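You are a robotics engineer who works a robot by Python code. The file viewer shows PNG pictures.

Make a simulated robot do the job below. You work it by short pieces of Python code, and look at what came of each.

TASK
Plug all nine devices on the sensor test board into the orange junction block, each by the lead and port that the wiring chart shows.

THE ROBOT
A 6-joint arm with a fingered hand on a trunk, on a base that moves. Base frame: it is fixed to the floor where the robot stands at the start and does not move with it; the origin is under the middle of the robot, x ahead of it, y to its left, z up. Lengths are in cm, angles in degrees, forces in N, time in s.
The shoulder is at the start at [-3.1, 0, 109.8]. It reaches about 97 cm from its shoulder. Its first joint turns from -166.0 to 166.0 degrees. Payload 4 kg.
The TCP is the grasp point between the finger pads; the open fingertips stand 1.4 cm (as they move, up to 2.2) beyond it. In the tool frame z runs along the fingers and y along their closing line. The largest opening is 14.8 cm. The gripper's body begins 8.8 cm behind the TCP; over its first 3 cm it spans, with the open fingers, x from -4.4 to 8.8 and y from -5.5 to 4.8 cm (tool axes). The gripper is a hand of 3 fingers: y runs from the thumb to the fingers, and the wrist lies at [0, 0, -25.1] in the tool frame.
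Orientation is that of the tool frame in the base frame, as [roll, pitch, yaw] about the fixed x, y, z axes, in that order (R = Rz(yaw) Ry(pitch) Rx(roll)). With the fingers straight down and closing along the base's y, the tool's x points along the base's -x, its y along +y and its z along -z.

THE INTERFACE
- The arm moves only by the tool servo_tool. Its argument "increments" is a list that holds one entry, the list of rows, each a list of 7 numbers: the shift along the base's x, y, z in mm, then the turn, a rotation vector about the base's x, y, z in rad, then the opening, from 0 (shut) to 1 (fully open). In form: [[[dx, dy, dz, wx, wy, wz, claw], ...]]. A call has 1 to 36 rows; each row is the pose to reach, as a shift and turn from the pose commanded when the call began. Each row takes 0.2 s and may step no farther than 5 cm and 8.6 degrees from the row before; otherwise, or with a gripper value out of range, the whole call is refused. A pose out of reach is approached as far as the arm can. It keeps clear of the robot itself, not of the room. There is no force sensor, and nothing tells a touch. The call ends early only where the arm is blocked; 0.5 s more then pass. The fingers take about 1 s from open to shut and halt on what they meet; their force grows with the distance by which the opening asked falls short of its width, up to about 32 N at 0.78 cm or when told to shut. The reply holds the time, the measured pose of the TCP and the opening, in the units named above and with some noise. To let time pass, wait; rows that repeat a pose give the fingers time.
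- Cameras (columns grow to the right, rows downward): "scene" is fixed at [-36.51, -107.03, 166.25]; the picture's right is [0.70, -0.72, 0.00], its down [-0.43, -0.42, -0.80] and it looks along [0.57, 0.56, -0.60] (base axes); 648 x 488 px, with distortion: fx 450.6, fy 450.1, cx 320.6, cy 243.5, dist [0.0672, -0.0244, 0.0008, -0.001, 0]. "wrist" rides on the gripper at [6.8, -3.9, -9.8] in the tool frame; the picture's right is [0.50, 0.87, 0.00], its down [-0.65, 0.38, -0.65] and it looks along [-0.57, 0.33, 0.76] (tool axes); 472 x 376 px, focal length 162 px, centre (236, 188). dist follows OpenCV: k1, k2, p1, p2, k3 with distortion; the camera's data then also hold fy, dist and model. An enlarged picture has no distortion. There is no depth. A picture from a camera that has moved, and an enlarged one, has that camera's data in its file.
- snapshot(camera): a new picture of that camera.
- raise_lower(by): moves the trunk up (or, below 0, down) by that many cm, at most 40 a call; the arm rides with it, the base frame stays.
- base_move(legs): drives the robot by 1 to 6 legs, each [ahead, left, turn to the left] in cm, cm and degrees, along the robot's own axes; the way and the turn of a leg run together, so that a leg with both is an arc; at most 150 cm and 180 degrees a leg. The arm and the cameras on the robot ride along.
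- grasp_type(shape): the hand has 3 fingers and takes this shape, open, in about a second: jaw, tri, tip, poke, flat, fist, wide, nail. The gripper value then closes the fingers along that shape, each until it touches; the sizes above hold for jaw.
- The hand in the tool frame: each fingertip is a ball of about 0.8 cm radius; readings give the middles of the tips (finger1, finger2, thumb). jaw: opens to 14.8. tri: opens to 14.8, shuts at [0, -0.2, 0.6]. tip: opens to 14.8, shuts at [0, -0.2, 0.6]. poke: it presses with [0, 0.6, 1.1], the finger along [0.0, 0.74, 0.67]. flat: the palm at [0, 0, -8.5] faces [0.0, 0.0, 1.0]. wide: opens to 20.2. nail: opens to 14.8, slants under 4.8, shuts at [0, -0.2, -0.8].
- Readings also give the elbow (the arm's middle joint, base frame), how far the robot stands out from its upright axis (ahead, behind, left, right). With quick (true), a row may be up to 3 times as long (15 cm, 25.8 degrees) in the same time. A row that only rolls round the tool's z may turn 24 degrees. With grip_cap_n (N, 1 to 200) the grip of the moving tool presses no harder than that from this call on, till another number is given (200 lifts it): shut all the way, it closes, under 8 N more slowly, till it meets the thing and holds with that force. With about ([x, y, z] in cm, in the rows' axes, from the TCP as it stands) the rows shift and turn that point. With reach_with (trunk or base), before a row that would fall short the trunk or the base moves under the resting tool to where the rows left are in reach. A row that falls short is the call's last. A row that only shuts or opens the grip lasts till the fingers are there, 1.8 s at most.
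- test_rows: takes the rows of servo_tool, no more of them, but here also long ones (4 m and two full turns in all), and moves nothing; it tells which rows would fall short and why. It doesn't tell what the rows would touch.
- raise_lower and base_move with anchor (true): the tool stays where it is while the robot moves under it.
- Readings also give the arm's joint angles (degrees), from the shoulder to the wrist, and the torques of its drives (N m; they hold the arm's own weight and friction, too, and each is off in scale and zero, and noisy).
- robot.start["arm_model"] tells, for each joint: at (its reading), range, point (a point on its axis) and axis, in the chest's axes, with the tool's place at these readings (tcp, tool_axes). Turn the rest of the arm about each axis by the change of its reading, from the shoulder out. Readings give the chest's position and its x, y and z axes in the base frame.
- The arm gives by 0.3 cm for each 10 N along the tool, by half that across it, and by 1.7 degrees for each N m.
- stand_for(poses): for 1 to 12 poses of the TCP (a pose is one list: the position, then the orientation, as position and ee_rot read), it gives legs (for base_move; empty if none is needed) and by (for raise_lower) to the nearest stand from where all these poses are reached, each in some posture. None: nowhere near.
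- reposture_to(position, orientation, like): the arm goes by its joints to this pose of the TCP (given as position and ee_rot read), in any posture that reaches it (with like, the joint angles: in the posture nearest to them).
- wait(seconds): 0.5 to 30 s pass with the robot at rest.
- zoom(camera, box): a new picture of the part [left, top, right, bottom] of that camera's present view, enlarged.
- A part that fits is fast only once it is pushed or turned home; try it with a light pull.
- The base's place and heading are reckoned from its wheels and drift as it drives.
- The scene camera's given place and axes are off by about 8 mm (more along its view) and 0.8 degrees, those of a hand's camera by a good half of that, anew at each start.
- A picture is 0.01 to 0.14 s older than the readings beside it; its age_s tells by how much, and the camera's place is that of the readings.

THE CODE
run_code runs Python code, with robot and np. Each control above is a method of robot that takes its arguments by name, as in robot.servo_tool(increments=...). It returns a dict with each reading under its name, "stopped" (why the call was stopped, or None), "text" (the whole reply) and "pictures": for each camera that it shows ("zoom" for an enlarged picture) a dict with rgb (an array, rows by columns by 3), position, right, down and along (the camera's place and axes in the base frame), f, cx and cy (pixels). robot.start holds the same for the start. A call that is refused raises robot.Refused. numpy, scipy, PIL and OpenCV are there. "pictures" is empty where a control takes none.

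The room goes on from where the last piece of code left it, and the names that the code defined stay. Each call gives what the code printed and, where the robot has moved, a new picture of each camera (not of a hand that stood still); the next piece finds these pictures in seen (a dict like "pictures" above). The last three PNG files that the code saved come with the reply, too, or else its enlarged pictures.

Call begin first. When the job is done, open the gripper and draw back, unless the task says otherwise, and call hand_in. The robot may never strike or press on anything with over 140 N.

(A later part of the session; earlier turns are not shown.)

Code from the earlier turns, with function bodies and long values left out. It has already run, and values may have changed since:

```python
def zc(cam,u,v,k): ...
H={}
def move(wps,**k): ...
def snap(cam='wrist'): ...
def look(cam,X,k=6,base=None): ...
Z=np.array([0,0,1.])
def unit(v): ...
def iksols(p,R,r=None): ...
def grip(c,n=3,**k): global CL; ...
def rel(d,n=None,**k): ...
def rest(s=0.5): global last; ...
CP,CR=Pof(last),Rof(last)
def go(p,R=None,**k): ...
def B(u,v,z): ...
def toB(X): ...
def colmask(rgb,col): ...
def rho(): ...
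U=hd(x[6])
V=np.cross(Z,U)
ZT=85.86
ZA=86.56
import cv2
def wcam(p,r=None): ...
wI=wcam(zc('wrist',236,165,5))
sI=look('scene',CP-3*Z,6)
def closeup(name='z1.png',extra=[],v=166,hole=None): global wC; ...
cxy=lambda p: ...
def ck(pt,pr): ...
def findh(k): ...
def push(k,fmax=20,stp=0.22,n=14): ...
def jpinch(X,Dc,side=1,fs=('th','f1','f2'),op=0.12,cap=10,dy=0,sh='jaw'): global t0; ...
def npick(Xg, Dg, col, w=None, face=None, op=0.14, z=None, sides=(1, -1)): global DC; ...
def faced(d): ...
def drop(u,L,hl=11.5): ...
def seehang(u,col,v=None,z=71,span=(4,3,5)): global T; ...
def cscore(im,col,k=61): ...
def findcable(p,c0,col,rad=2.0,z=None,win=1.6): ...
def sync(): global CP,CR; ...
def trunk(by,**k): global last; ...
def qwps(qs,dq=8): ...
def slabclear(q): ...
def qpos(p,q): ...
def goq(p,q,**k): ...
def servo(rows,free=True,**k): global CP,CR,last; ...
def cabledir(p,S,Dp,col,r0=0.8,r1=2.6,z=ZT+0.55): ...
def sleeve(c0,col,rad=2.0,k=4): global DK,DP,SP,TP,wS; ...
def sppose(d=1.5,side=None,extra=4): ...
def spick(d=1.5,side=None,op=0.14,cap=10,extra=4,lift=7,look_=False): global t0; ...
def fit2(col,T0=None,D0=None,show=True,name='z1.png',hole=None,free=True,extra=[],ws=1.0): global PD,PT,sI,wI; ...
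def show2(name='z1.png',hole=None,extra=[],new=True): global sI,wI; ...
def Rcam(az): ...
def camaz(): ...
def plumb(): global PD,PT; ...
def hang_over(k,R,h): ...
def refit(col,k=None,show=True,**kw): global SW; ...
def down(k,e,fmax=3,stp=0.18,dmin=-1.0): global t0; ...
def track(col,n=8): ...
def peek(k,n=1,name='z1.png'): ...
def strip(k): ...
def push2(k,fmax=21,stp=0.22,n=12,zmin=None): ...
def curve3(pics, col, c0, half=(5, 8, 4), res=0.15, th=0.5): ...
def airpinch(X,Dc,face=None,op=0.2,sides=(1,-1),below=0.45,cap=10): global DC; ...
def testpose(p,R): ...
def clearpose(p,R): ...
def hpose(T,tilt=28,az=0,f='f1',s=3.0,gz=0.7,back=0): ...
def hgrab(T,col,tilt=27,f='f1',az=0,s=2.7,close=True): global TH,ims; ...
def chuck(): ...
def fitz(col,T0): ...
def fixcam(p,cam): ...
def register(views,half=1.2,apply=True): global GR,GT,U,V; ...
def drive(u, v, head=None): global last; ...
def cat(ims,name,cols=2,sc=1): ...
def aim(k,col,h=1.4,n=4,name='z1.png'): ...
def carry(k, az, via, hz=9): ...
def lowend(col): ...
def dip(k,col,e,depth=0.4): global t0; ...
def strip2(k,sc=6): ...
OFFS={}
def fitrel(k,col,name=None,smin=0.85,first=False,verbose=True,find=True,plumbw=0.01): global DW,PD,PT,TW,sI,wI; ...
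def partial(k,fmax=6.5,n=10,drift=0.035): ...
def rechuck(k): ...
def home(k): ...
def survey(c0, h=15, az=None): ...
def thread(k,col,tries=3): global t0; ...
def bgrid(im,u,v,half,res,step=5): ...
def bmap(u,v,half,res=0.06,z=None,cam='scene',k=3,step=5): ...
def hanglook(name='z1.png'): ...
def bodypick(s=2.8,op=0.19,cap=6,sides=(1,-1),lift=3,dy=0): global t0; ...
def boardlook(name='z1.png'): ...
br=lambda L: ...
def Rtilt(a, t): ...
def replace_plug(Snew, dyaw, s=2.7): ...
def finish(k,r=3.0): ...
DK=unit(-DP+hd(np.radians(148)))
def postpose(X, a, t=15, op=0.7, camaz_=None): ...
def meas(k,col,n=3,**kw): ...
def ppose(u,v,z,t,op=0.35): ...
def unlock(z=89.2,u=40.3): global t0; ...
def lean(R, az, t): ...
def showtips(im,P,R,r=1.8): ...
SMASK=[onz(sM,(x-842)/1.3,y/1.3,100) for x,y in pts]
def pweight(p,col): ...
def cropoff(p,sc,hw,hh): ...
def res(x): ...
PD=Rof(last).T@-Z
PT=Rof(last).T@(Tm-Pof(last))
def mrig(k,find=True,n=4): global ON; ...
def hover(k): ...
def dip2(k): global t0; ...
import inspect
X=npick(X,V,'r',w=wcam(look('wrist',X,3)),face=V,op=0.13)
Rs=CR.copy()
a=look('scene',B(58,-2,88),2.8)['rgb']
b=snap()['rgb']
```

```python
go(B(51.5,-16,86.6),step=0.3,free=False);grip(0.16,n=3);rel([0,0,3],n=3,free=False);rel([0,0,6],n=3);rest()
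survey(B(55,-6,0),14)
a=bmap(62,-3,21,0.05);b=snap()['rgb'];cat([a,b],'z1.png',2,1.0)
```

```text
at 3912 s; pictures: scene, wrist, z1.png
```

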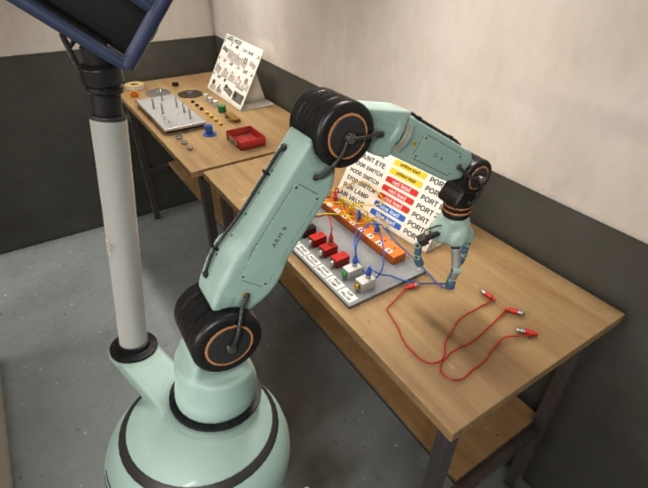

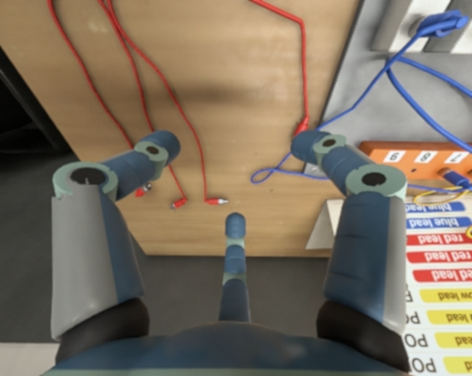

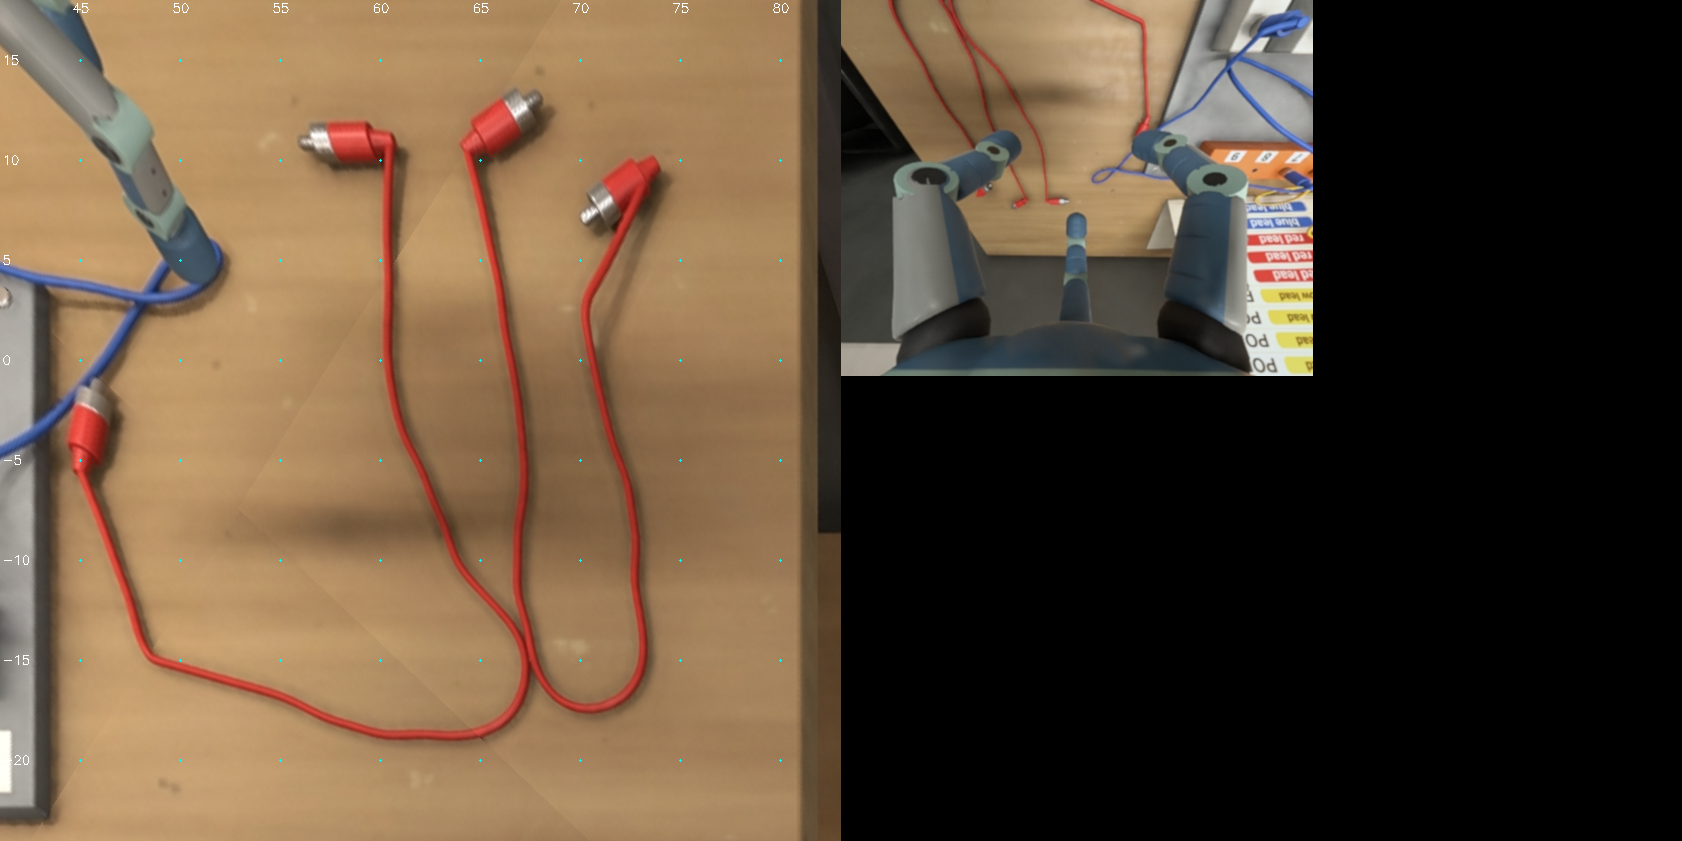

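```python
survey(B(59,7,0),13);im=sleeve(B(58.5,11,0),'r');print(toB(SP))
ims=[]
for side,ex in ((1,4),(1,-8),(-1,4)):
    P,R,ff=sppose(1.6,side,ex);print(side,ff,iksols(P,R),iksols(P+7*Z,R));ims.append(showtips(im.copy(),P,R))
cat(ims,'z1.png',3,1.3)
```

```text
plug tip [ 58.51 -74.93  86.56] dir 78 fit 0.97 cable dir 156 score 0.75 bend 102
[60.84 10.5  86.56]
1 th [20.39 55.38  0.   52.2   3.44 64.08 96.49] [20.72 50.68  0.   49.79  3.32 71.19 96.6 ]
1 th [20.39 55.55  0.   51.84  3.44 64.28 84.5 ] [20.72 50.87  0.   49.4   3.32 71.4  84.61]
-1 f1 [ 19.88  55.48   0.    51.92   3.35  64.23 149.04] [ 20.2   50.79   0.    49.5    3.24  71.35 149.15]
at 3914 s; pictures: scene, wrist, z1.png
```

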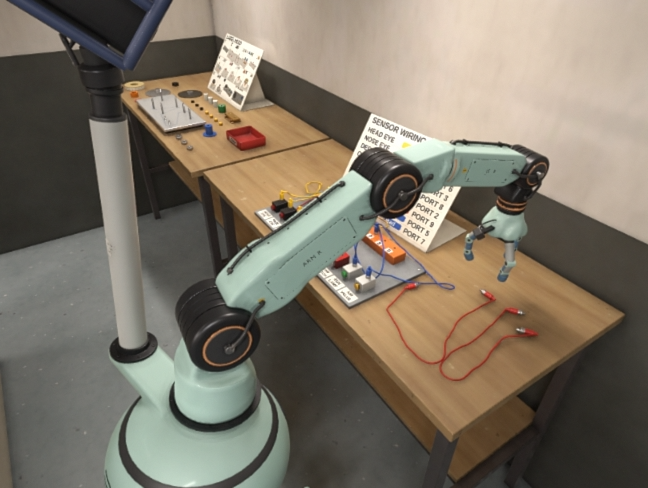

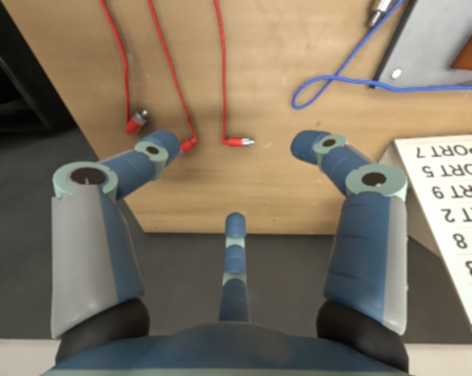

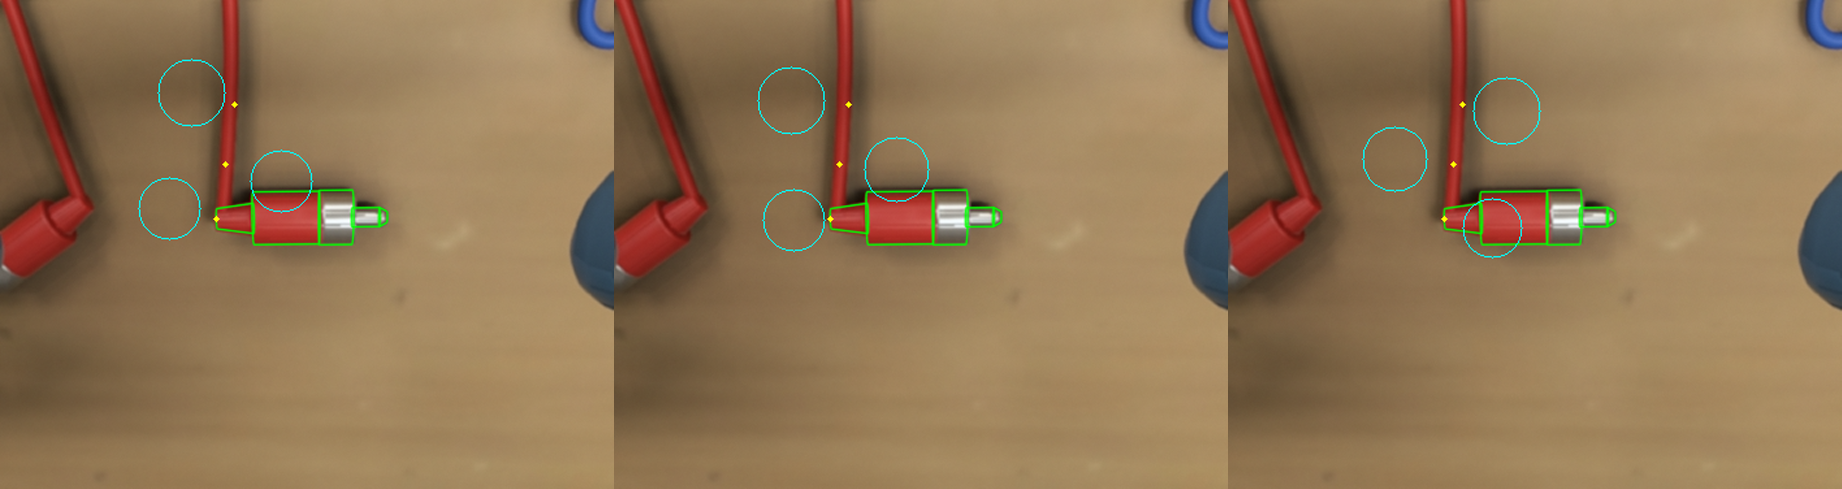

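```python
X,Dc,sd=findcable(wS,SP+2.6*DK,'r',z=ZA-0.2,win=1.3);Dc*=np.sign(Dc@DK);print(toB(X),np.degrees(np.arctan2(Dc[1],Dc[0])),sd)
SP=SP+0.2*DP;DK=unit(np.r_[(X-SP)[:2],0]);print(np.degrees(np.arctan2(DK[1],DK[0])))
P,R,ff=sppose(1.6,1,-8);im2=showtips(wS['rgb'].copy(),P,R);cat([im2],'z2.png',1,1.3)
spick(1.6,1,extra=-8,lift=7);hanglook()
```

```text
[60.43  7.94 86.36] 162.0678414613891 0.09925647995070185
162.38679848338134
spick th z 85.80 F 3.8 [1.1  1.04 1.09] [0.85 0.88 0.9 ] 0.06 [20.8, 51.3, 0.0, 49.1, 3.4, 71.4, 78.2]
at 3935 s; pictures: scene, wrist, z2.png, z1.png
```

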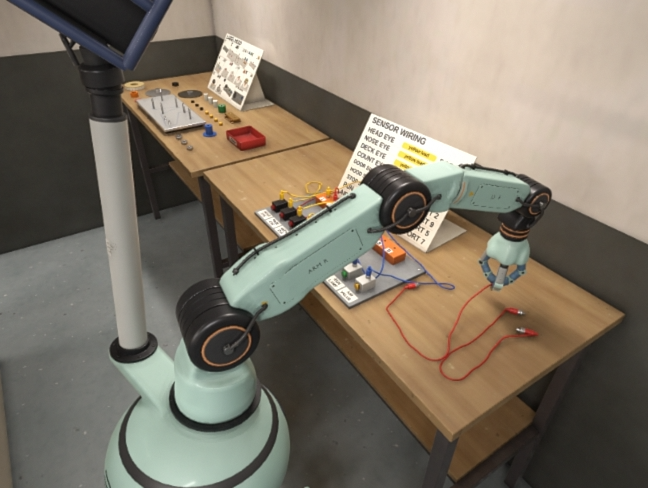

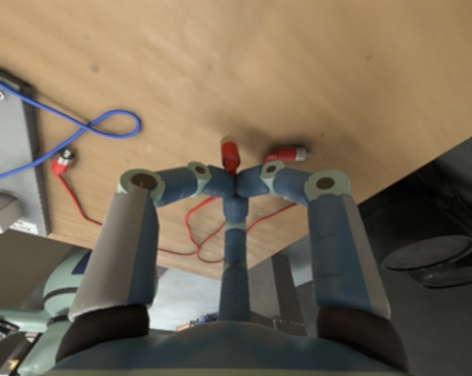

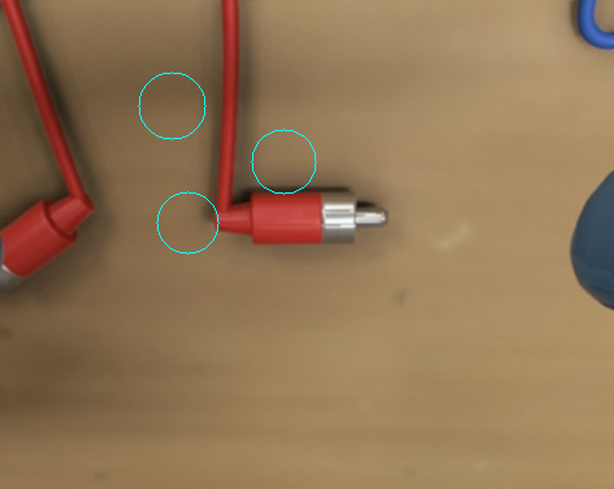

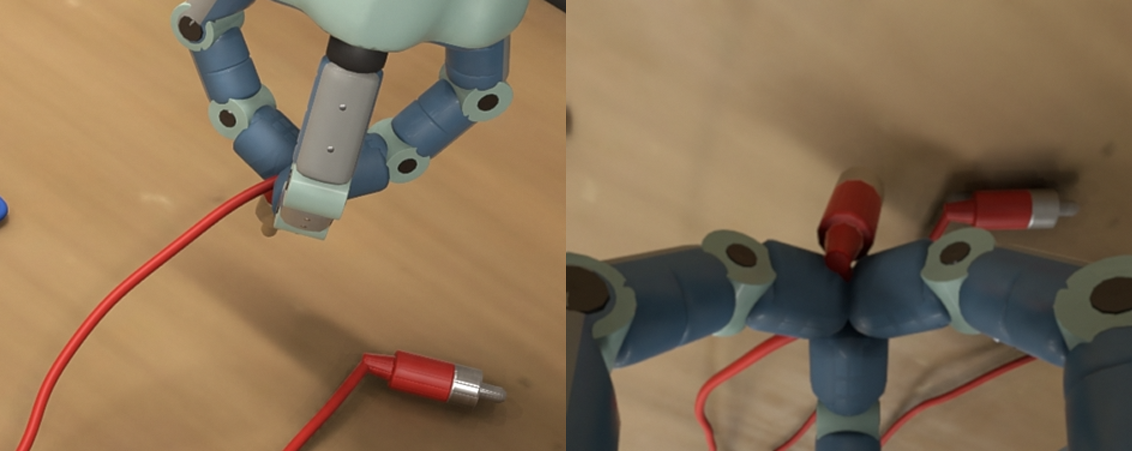

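```python
k='p9';SW=np.array([1.25,-0.85,-0.45]);R=Rcam(107);a0=camaz();d=(107-a0+180)%360-180;print(a0,d)
p0=CP.copy();p1=B(50,2,99);p2=hang_over(k,R,3)+8*U
move([(p0+(p1-p0)*s,Rcam(a0+d*s)) for s in (0.25,0.5,0.75,1)]+[(p2,R)],step=1.2,astep=7);rest(6);plumb()
a=look('scene',B(42,-2,92),3)['rgb'];b=snap()['rgb'];cat([a,b],'z1.png',2,1.4)
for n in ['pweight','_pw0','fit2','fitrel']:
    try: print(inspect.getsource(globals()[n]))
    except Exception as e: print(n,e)
print(type(SMASK),SMASK if not isinstance(SMASK,np.ndarray) else SMASK.shape)
```

```text
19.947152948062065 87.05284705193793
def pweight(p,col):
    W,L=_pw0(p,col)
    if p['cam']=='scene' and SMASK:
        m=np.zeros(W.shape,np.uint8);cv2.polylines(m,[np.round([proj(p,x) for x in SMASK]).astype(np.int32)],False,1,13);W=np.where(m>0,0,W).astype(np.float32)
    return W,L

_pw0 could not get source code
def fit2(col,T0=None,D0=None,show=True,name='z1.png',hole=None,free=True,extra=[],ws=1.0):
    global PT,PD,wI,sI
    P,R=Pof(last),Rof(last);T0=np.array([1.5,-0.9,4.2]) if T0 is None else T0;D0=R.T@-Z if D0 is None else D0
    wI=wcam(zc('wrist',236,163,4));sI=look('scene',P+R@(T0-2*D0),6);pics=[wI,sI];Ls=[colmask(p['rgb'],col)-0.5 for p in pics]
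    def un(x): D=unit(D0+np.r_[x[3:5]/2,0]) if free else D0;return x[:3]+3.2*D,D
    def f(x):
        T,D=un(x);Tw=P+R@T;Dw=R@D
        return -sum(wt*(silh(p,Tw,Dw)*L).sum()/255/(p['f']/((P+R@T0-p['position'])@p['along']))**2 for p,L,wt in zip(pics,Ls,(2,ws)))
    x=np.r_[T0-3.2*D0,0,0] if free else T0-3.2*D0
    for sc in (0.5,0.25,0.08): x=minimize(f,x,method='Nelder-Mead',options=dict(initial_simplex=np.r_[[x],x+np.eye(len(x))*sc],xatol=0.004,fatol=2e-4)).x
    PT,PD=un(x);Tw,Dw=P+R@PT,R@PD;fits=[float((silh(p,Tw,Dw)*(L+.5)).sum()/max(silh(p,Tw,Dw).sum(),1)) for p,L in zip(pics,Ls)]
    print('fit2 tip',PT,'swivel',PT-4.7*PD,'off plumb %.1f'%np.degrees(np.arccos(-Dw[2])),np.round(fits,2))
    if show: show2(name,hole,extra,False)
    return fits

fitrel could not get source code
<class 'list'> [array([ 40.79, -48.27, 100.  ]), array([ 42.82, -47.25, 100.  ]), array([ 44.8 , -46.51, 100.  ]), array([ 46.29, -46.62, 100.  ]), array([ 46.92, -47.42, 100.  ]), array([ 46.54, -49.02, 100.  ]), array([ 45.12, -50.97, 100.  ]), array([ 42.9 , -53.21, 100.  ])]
at 3949 s; pictures: scene, wrist, z1.png
```

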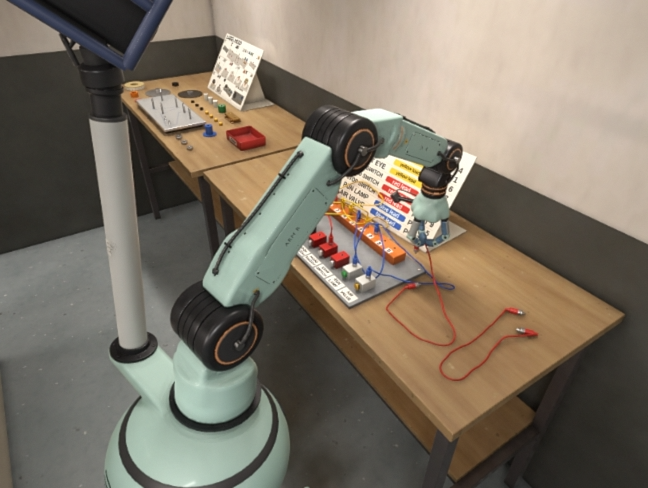

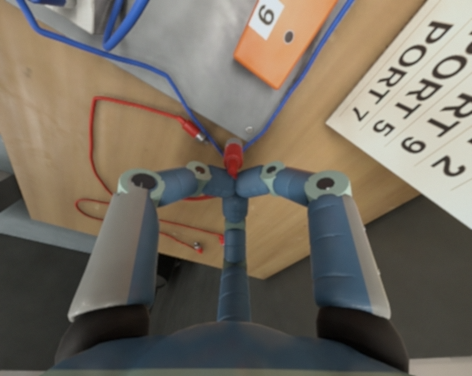

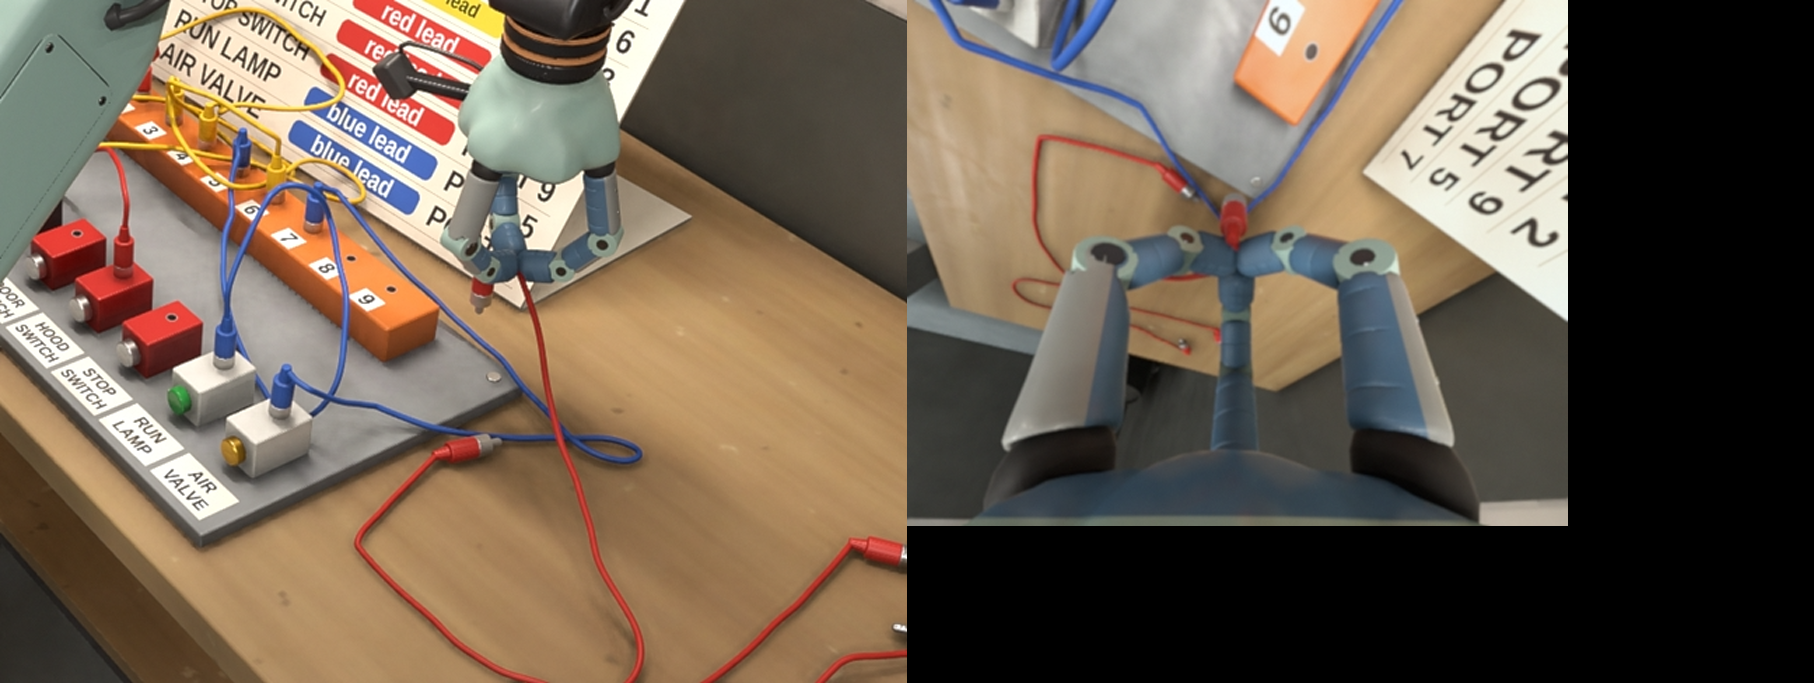

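```python
_cm0=colmask
def colmask(rgb,col):
    if col!='r': return _cm0(rgb,col)
    a=cv2.GaussianBlur(rgb.astype(np.float32),(0,0),0.7)+4;r,g,b=a[...,0],a[...,1],a[...,2]
    s=np.minimum(np.minimum((r/g-1.8)/0.12,(r/b-1.8)/0.12),(1.42-g/b)/0.05)
    return 1/(1+np.exp(-np.clip(s,-20,20)))
SMASK=[]
go(hang_over(k,R,2.6),R,step=0.8);go(hang_over(k,R,1.8),R,step=0.3);plumb();rest(6)
OFFS.pop((k,'w'),None);OFFS.pop((k,'s'),None)
e=meas(k,'r',first=True,plumbw=0.01);print(e,PT,PD,PT-4.7*PD);show2('z1.png',H[k],[],False)
g3=lambda m:np.repeat((255*m).astype(np.uint8)[...,None],3,2)
cat([wI['rgb'],g3(colmask(wI['rgb'],'r')),sI['rgb'][56:432,88:560],g3(colmask(sI['rgb'],'r'))[56:432,88:560]],'z2.png',4,1.0)
```

```text
tip-hole U -0.03 V -0.16 z 1.95 sd 0.00 lean [-0.9  0. ]
[-0.15  0.06  1.95] [ 1.29 -1.04  4.08] [ 0.01 -0.01  1.  ] [ 1.23 -1.02 -0.62]
at 3960 s; pictures: scene, wrist, z1.png, z2.png
```

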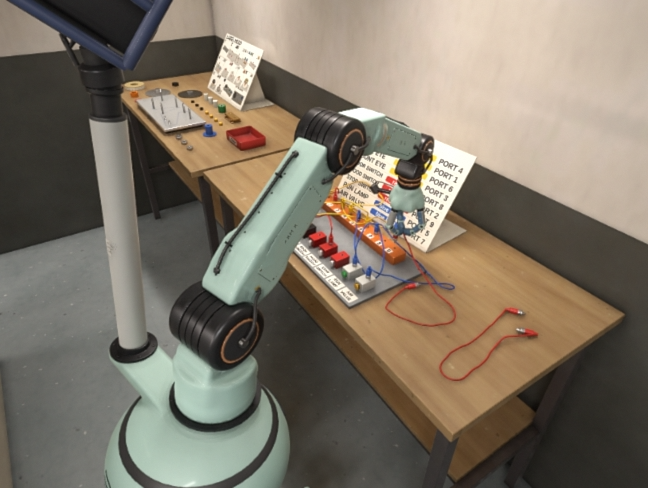

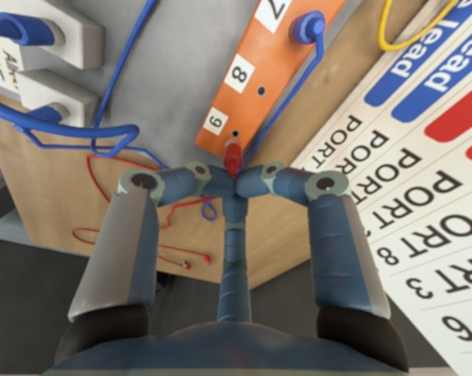

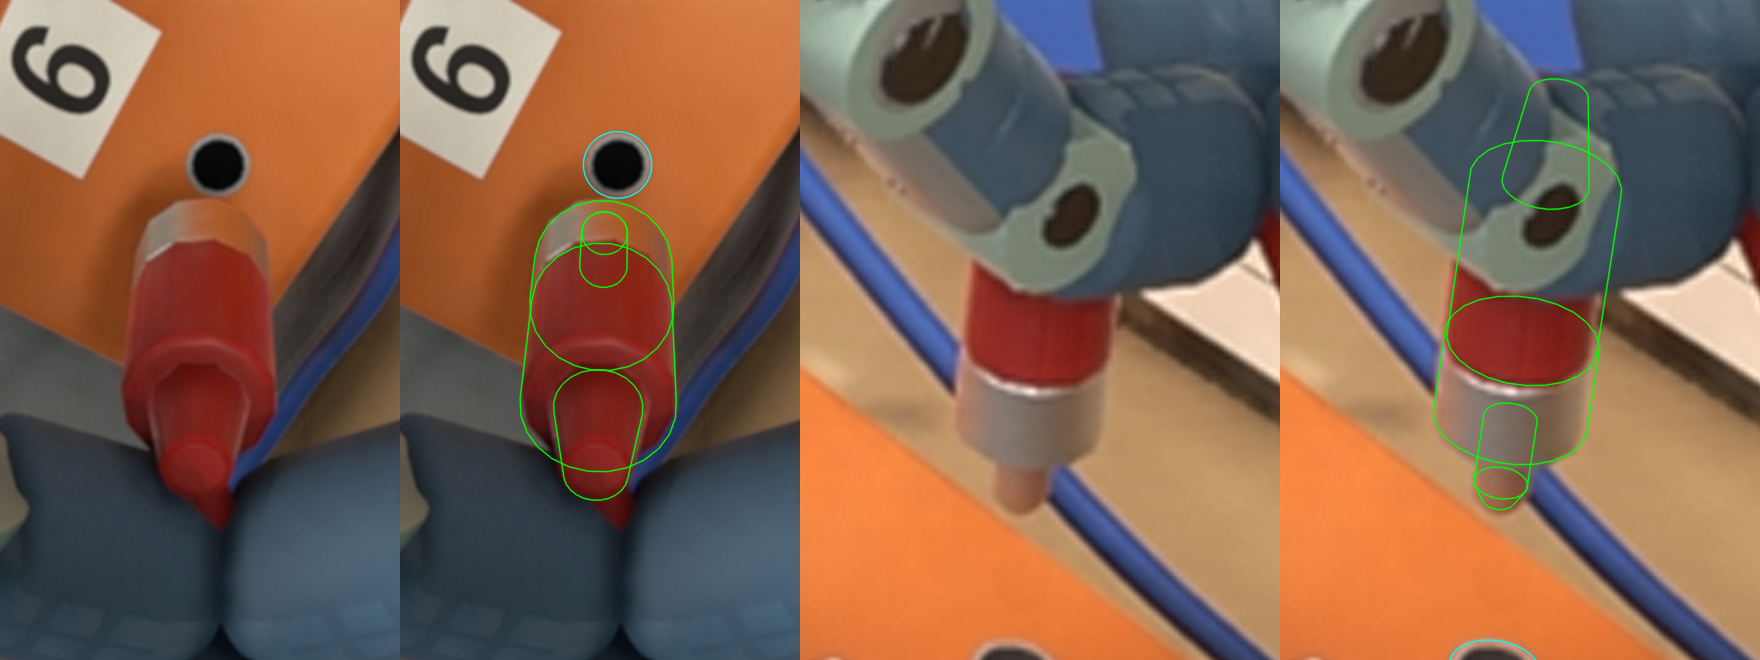

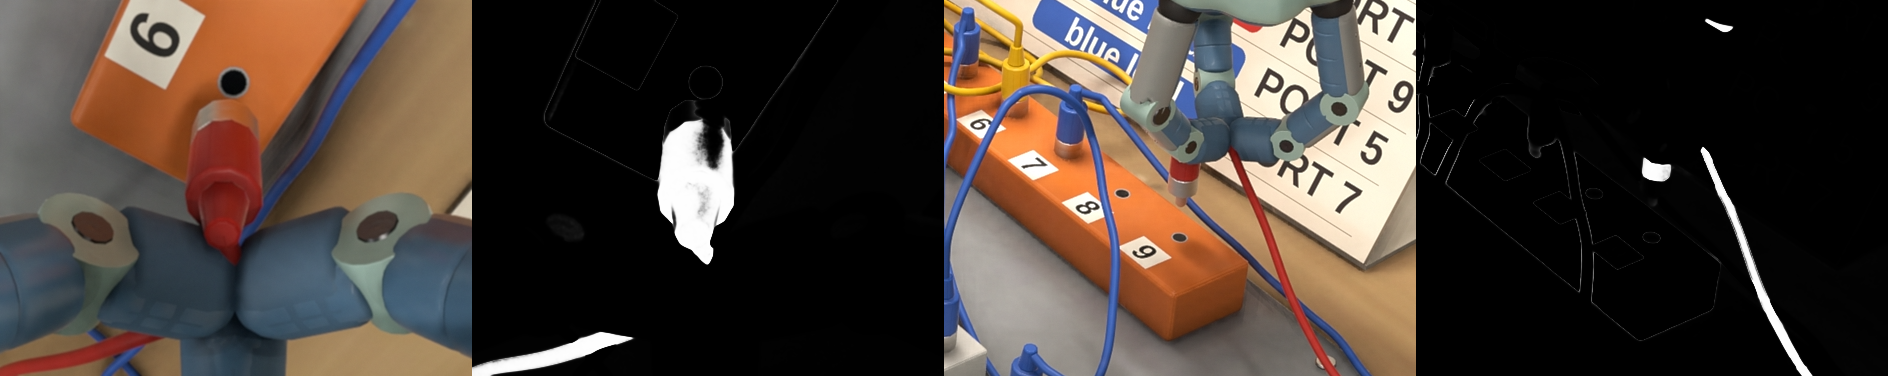

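```python
O0=np.mean(OFFS[(k,'w')],0);PT0=PT.copy();ON=O0.copy();print(O0);ims=hover(k);cat(ims,'z1.png',4,0.8)
```

```text
[ 0.14 -0.12  0.  ]
  tip-hole U -0.06 V -0.20 z 1.95 [ 0.14 -0.12  0.  ]
  tip-hole U 0.02 V 0.07 z 1.32 [ 0.16 -0.14  0.  ]
  tip-hole U 0.03 V -0.09 z 0.78 [ 0.16 -0.14  0.  ]
  tip-hole U 0.13 V -0.01 z 0.01 [ 0.16 -0.14  0.  ]
at 3986 s; pictures: scene, wrist, z1.png
```

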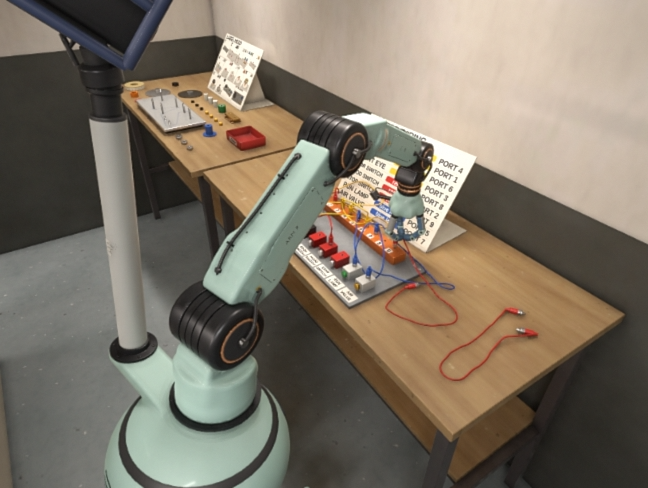

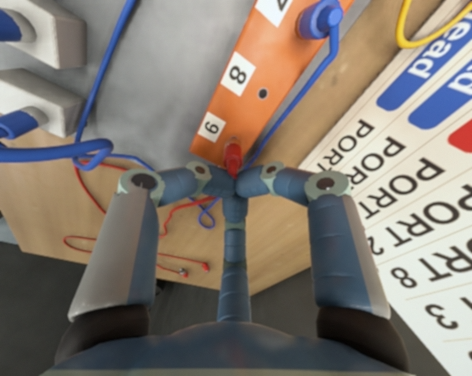

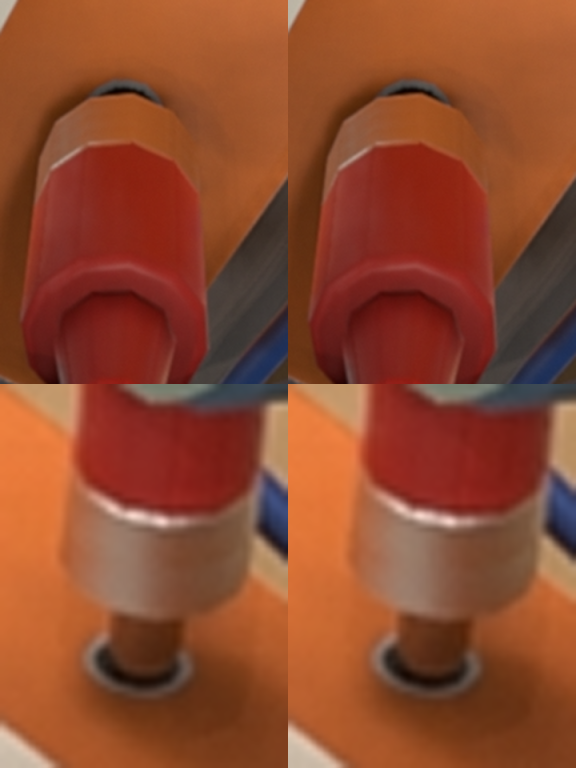

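```python
ims=dip2(k);cat(ims,'z1.png',4,0.8)
```

```text
tip-hole U 0.13 V -0.01 z 0.01 [ 0.16 -0.14  0.  ]
  tip-hole U -0.07 V 0.05 z 0.10 [ 0.16 -0.14  0.  ]
  tip-hole U 0.07 V 0.01 z 0.21 [ 0.16 -0.14  0.  ]
  tip-hole U 0.02 V -0.06 z 0.19 [ 0.16 -0.14  0.  ]
[-0.08 -0.03  0.95]
  tip-hole U -0.05 V 0.02 z -0.20 [ 0.16 -0.14  0.  ]
at 4006 s; pictures: scene, wrist, z1.png
```

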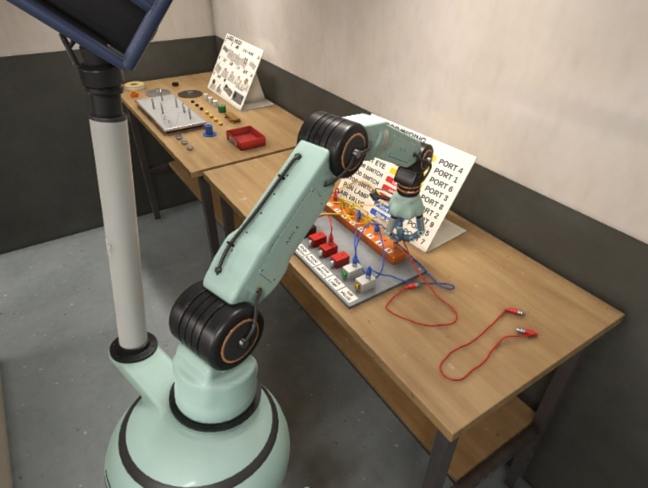

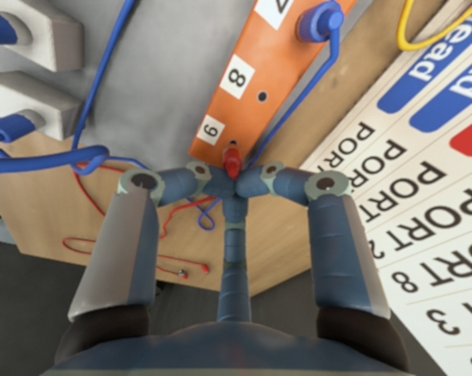

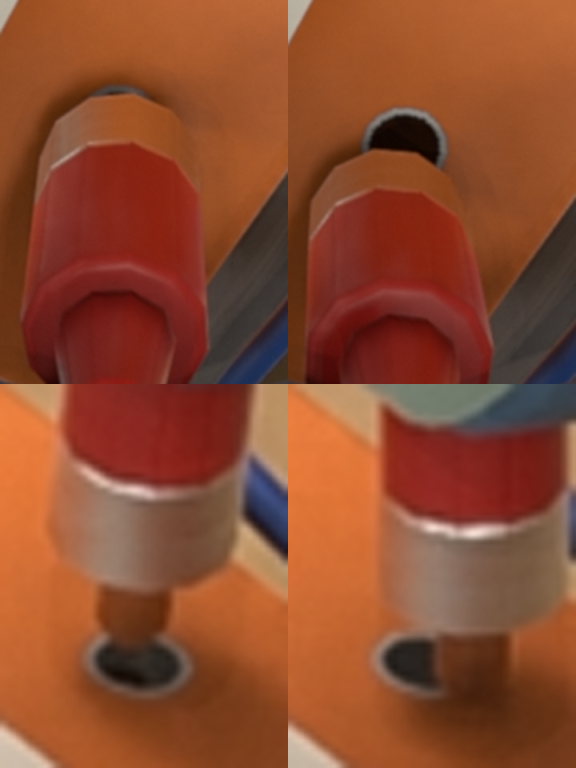

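```python
rel([0,0,1.6],n=6,free=False);rest(8);plumb()
def colmask(rgb,col):
    if col!='r': return _cm0(rgb,col)
    a=cv2.GaussianBlur(rgb.astype(np.float32),(0,0),0.7)+4;r,g,b=a[...,0],a[...,1],a[...,2]
    s=np.minimum(np.minimum((r/g-1.8)/0.12,(r/b-1.8)/0.12),np.maximum((1.42-g/b)/0.05,(r/g-2.9)/0.1))
    return 1/(1+np.exp(-np.clip(s,-20,20)))
e=meas(k,'r',first=True,plumbw=0.01);print(e,PT,PD,PT-4.7*PD,PT0,OFFS[(k,'w')][-3:],OFFS[(k,'s')][-3:]);show2('z1.png',H[k],[],False)
cat([wI['rgb'],g3(colmask(wI['rgb'],'r')),sI['rgb'][56:432,88:560],g3(colmask(sI['rgb'],'r'))[56:432,88:560]],'z2.png',4,1.0)
```

```text
tip-hole U -0.17 V 0.05 z 1.32 sd 0.00 lean [-1.4  0.1]
[0.09 0.15 1.32] [ 1.31 -0.99  4.06] [ 0.02 -0.01  1.  ] [ 1.22 -0.96 -0.64] [ 1.29 -1.04  4.08] [array([ 0.1, -0.1,  0. ]), array([ 0.1, -0.1,  0. ]), array([ 0.1, -0.1,  0. ])] [array([0.06, 0.  , 0.  ]), array([0.06, 0.  , 0.  ]), array([0.06, 0.  , 0.  ])]
at 4017 s; pictures: scene, wrist, z1.png, z2.png
```

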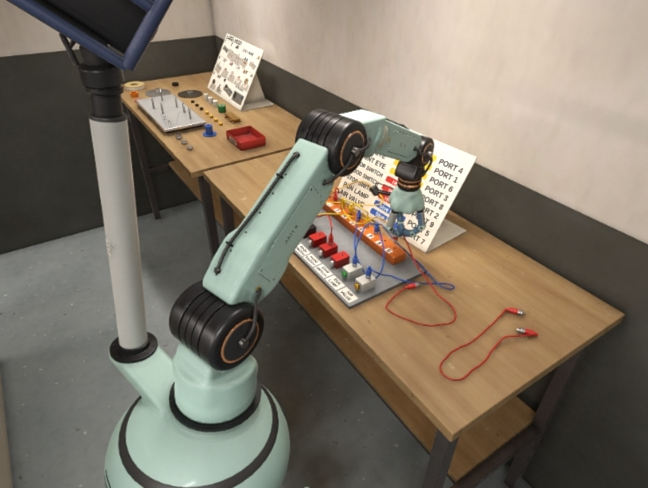

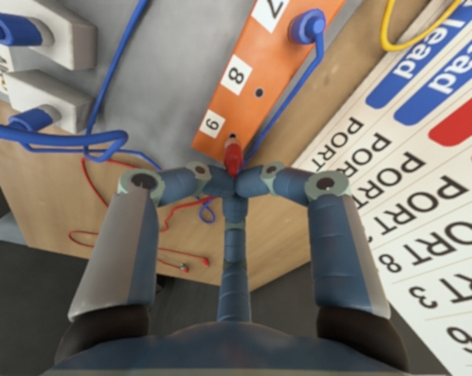

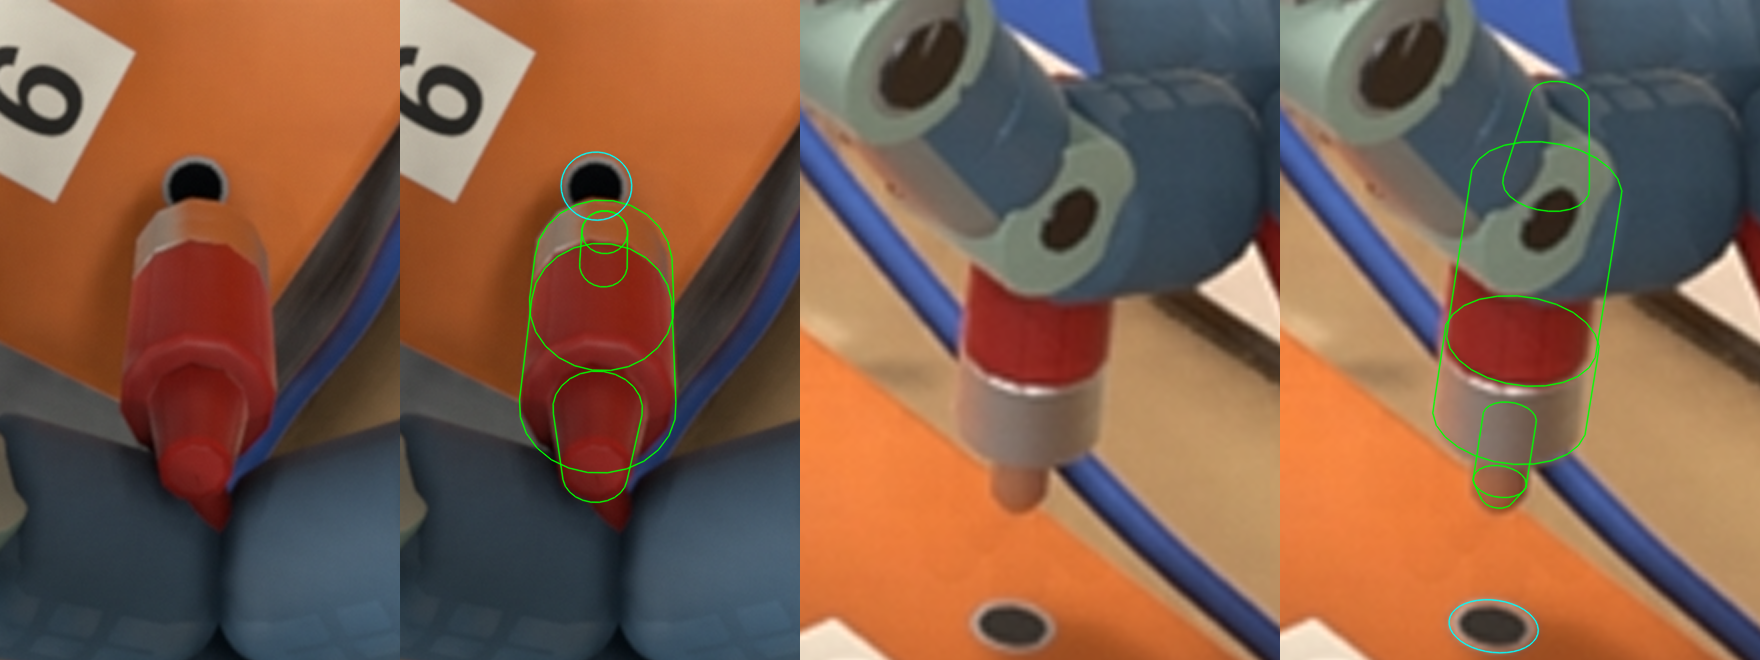

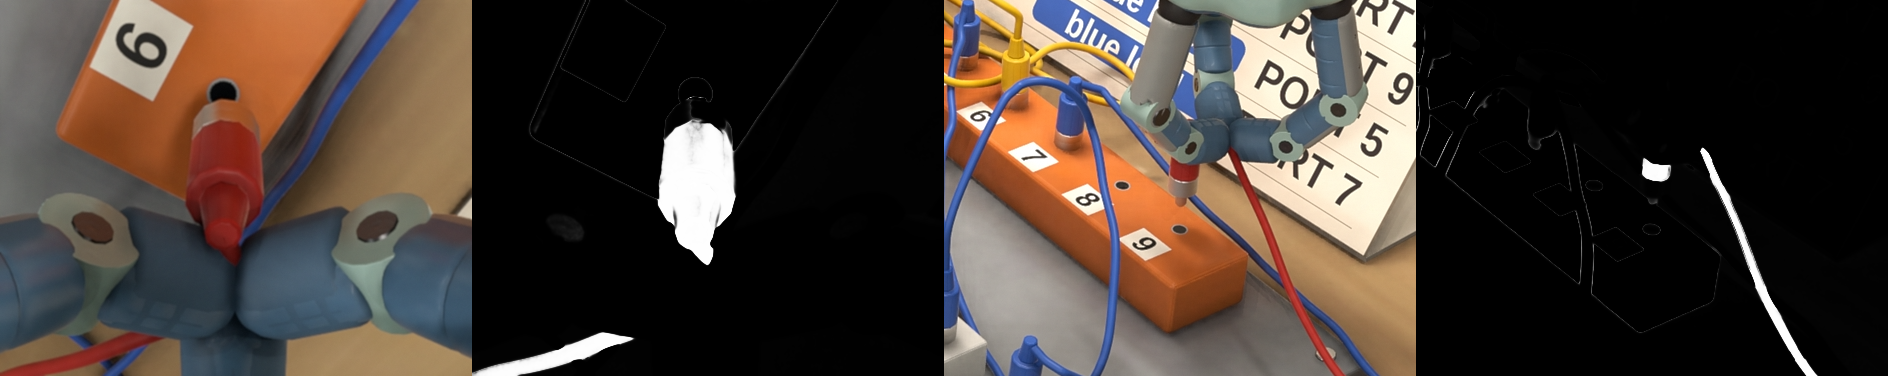

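```python
ok=thread(k,'r',3);print(ok)
```

```text
tip-hole U -0.16 V 0.05 z 1.32 sd 0.00 lean [-1.2  0. ]
  tip-hole U 0.20 V -0.06 z 0.68 sd 0.01 lean [-0.8 -0.4]
  tip-hole U 0.49 V 1.01 z 0.07 sd 0.00 lean [ 3.8 12.6]
try 0 OUT [0.33 0.56] F 1.3
  tip-hole U -0.03 V -0.12 z 1.40 sd 0.07 lean [-1.9 -0.2]
  tip-hole U 0.02 V 0.09 z 0.58 sd 0.00 lean [-1.8 -0.2]
  tip-hole U -0.57 V 0.96 z -0.05 sd 0.00 lean [-12.1   8.5]
try 1 OUT [0.52 0.  ] F 1.0
  tip-hole U -0.05 V 0.09 z 1.58 sd 0.10 lean [-2.1 -0.4]
  tip-hole U 0.13 V -0.00 z 0.49 sd 0.01 lean [-0.9 -0.2]
  tip-hole U 0.07 V 0.08 z -0.06 sd 0.00 lean [ 0.3 -0.7]
try 2 IN [-0.01  0.14] F 1.0
True
at 4097 s; pictures: scene, wrist, z1.png
```

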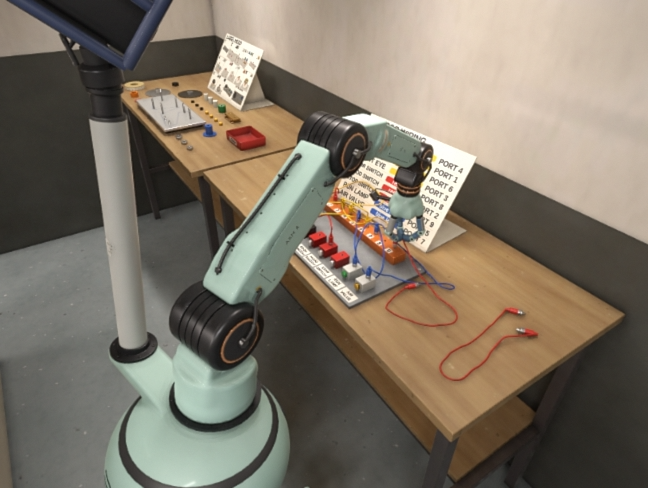

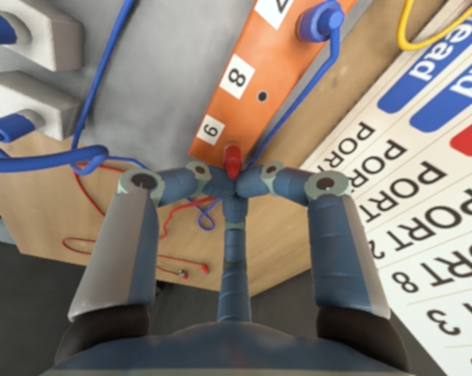

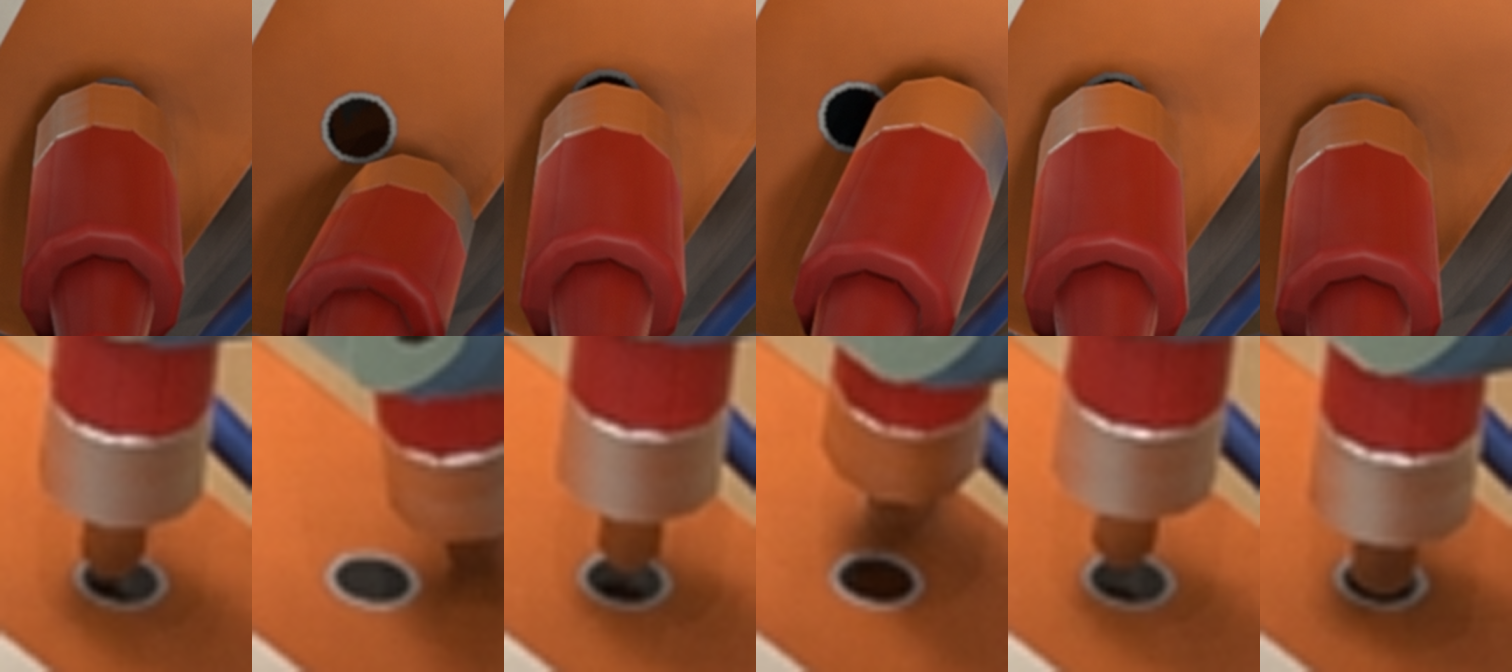

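```python
ims,F=partial(k,fmax=7.8,drift=0.025);cat(br(ims)+[cv2.resize(zc('wrist',236,170,5)['rgb'][:,120:352],(224,350))],'z1.png',8)
```

```text
partial 3.65/1.5 3.31/3.3 3.26/4.2 3.11/5.4 3.02/6.2 2.82/6.8 2.76/7.0 2.44/8.1 [0.88 0.84 0.9 ]
at 4109 s; pictures: scene, wrist, z1.png
```

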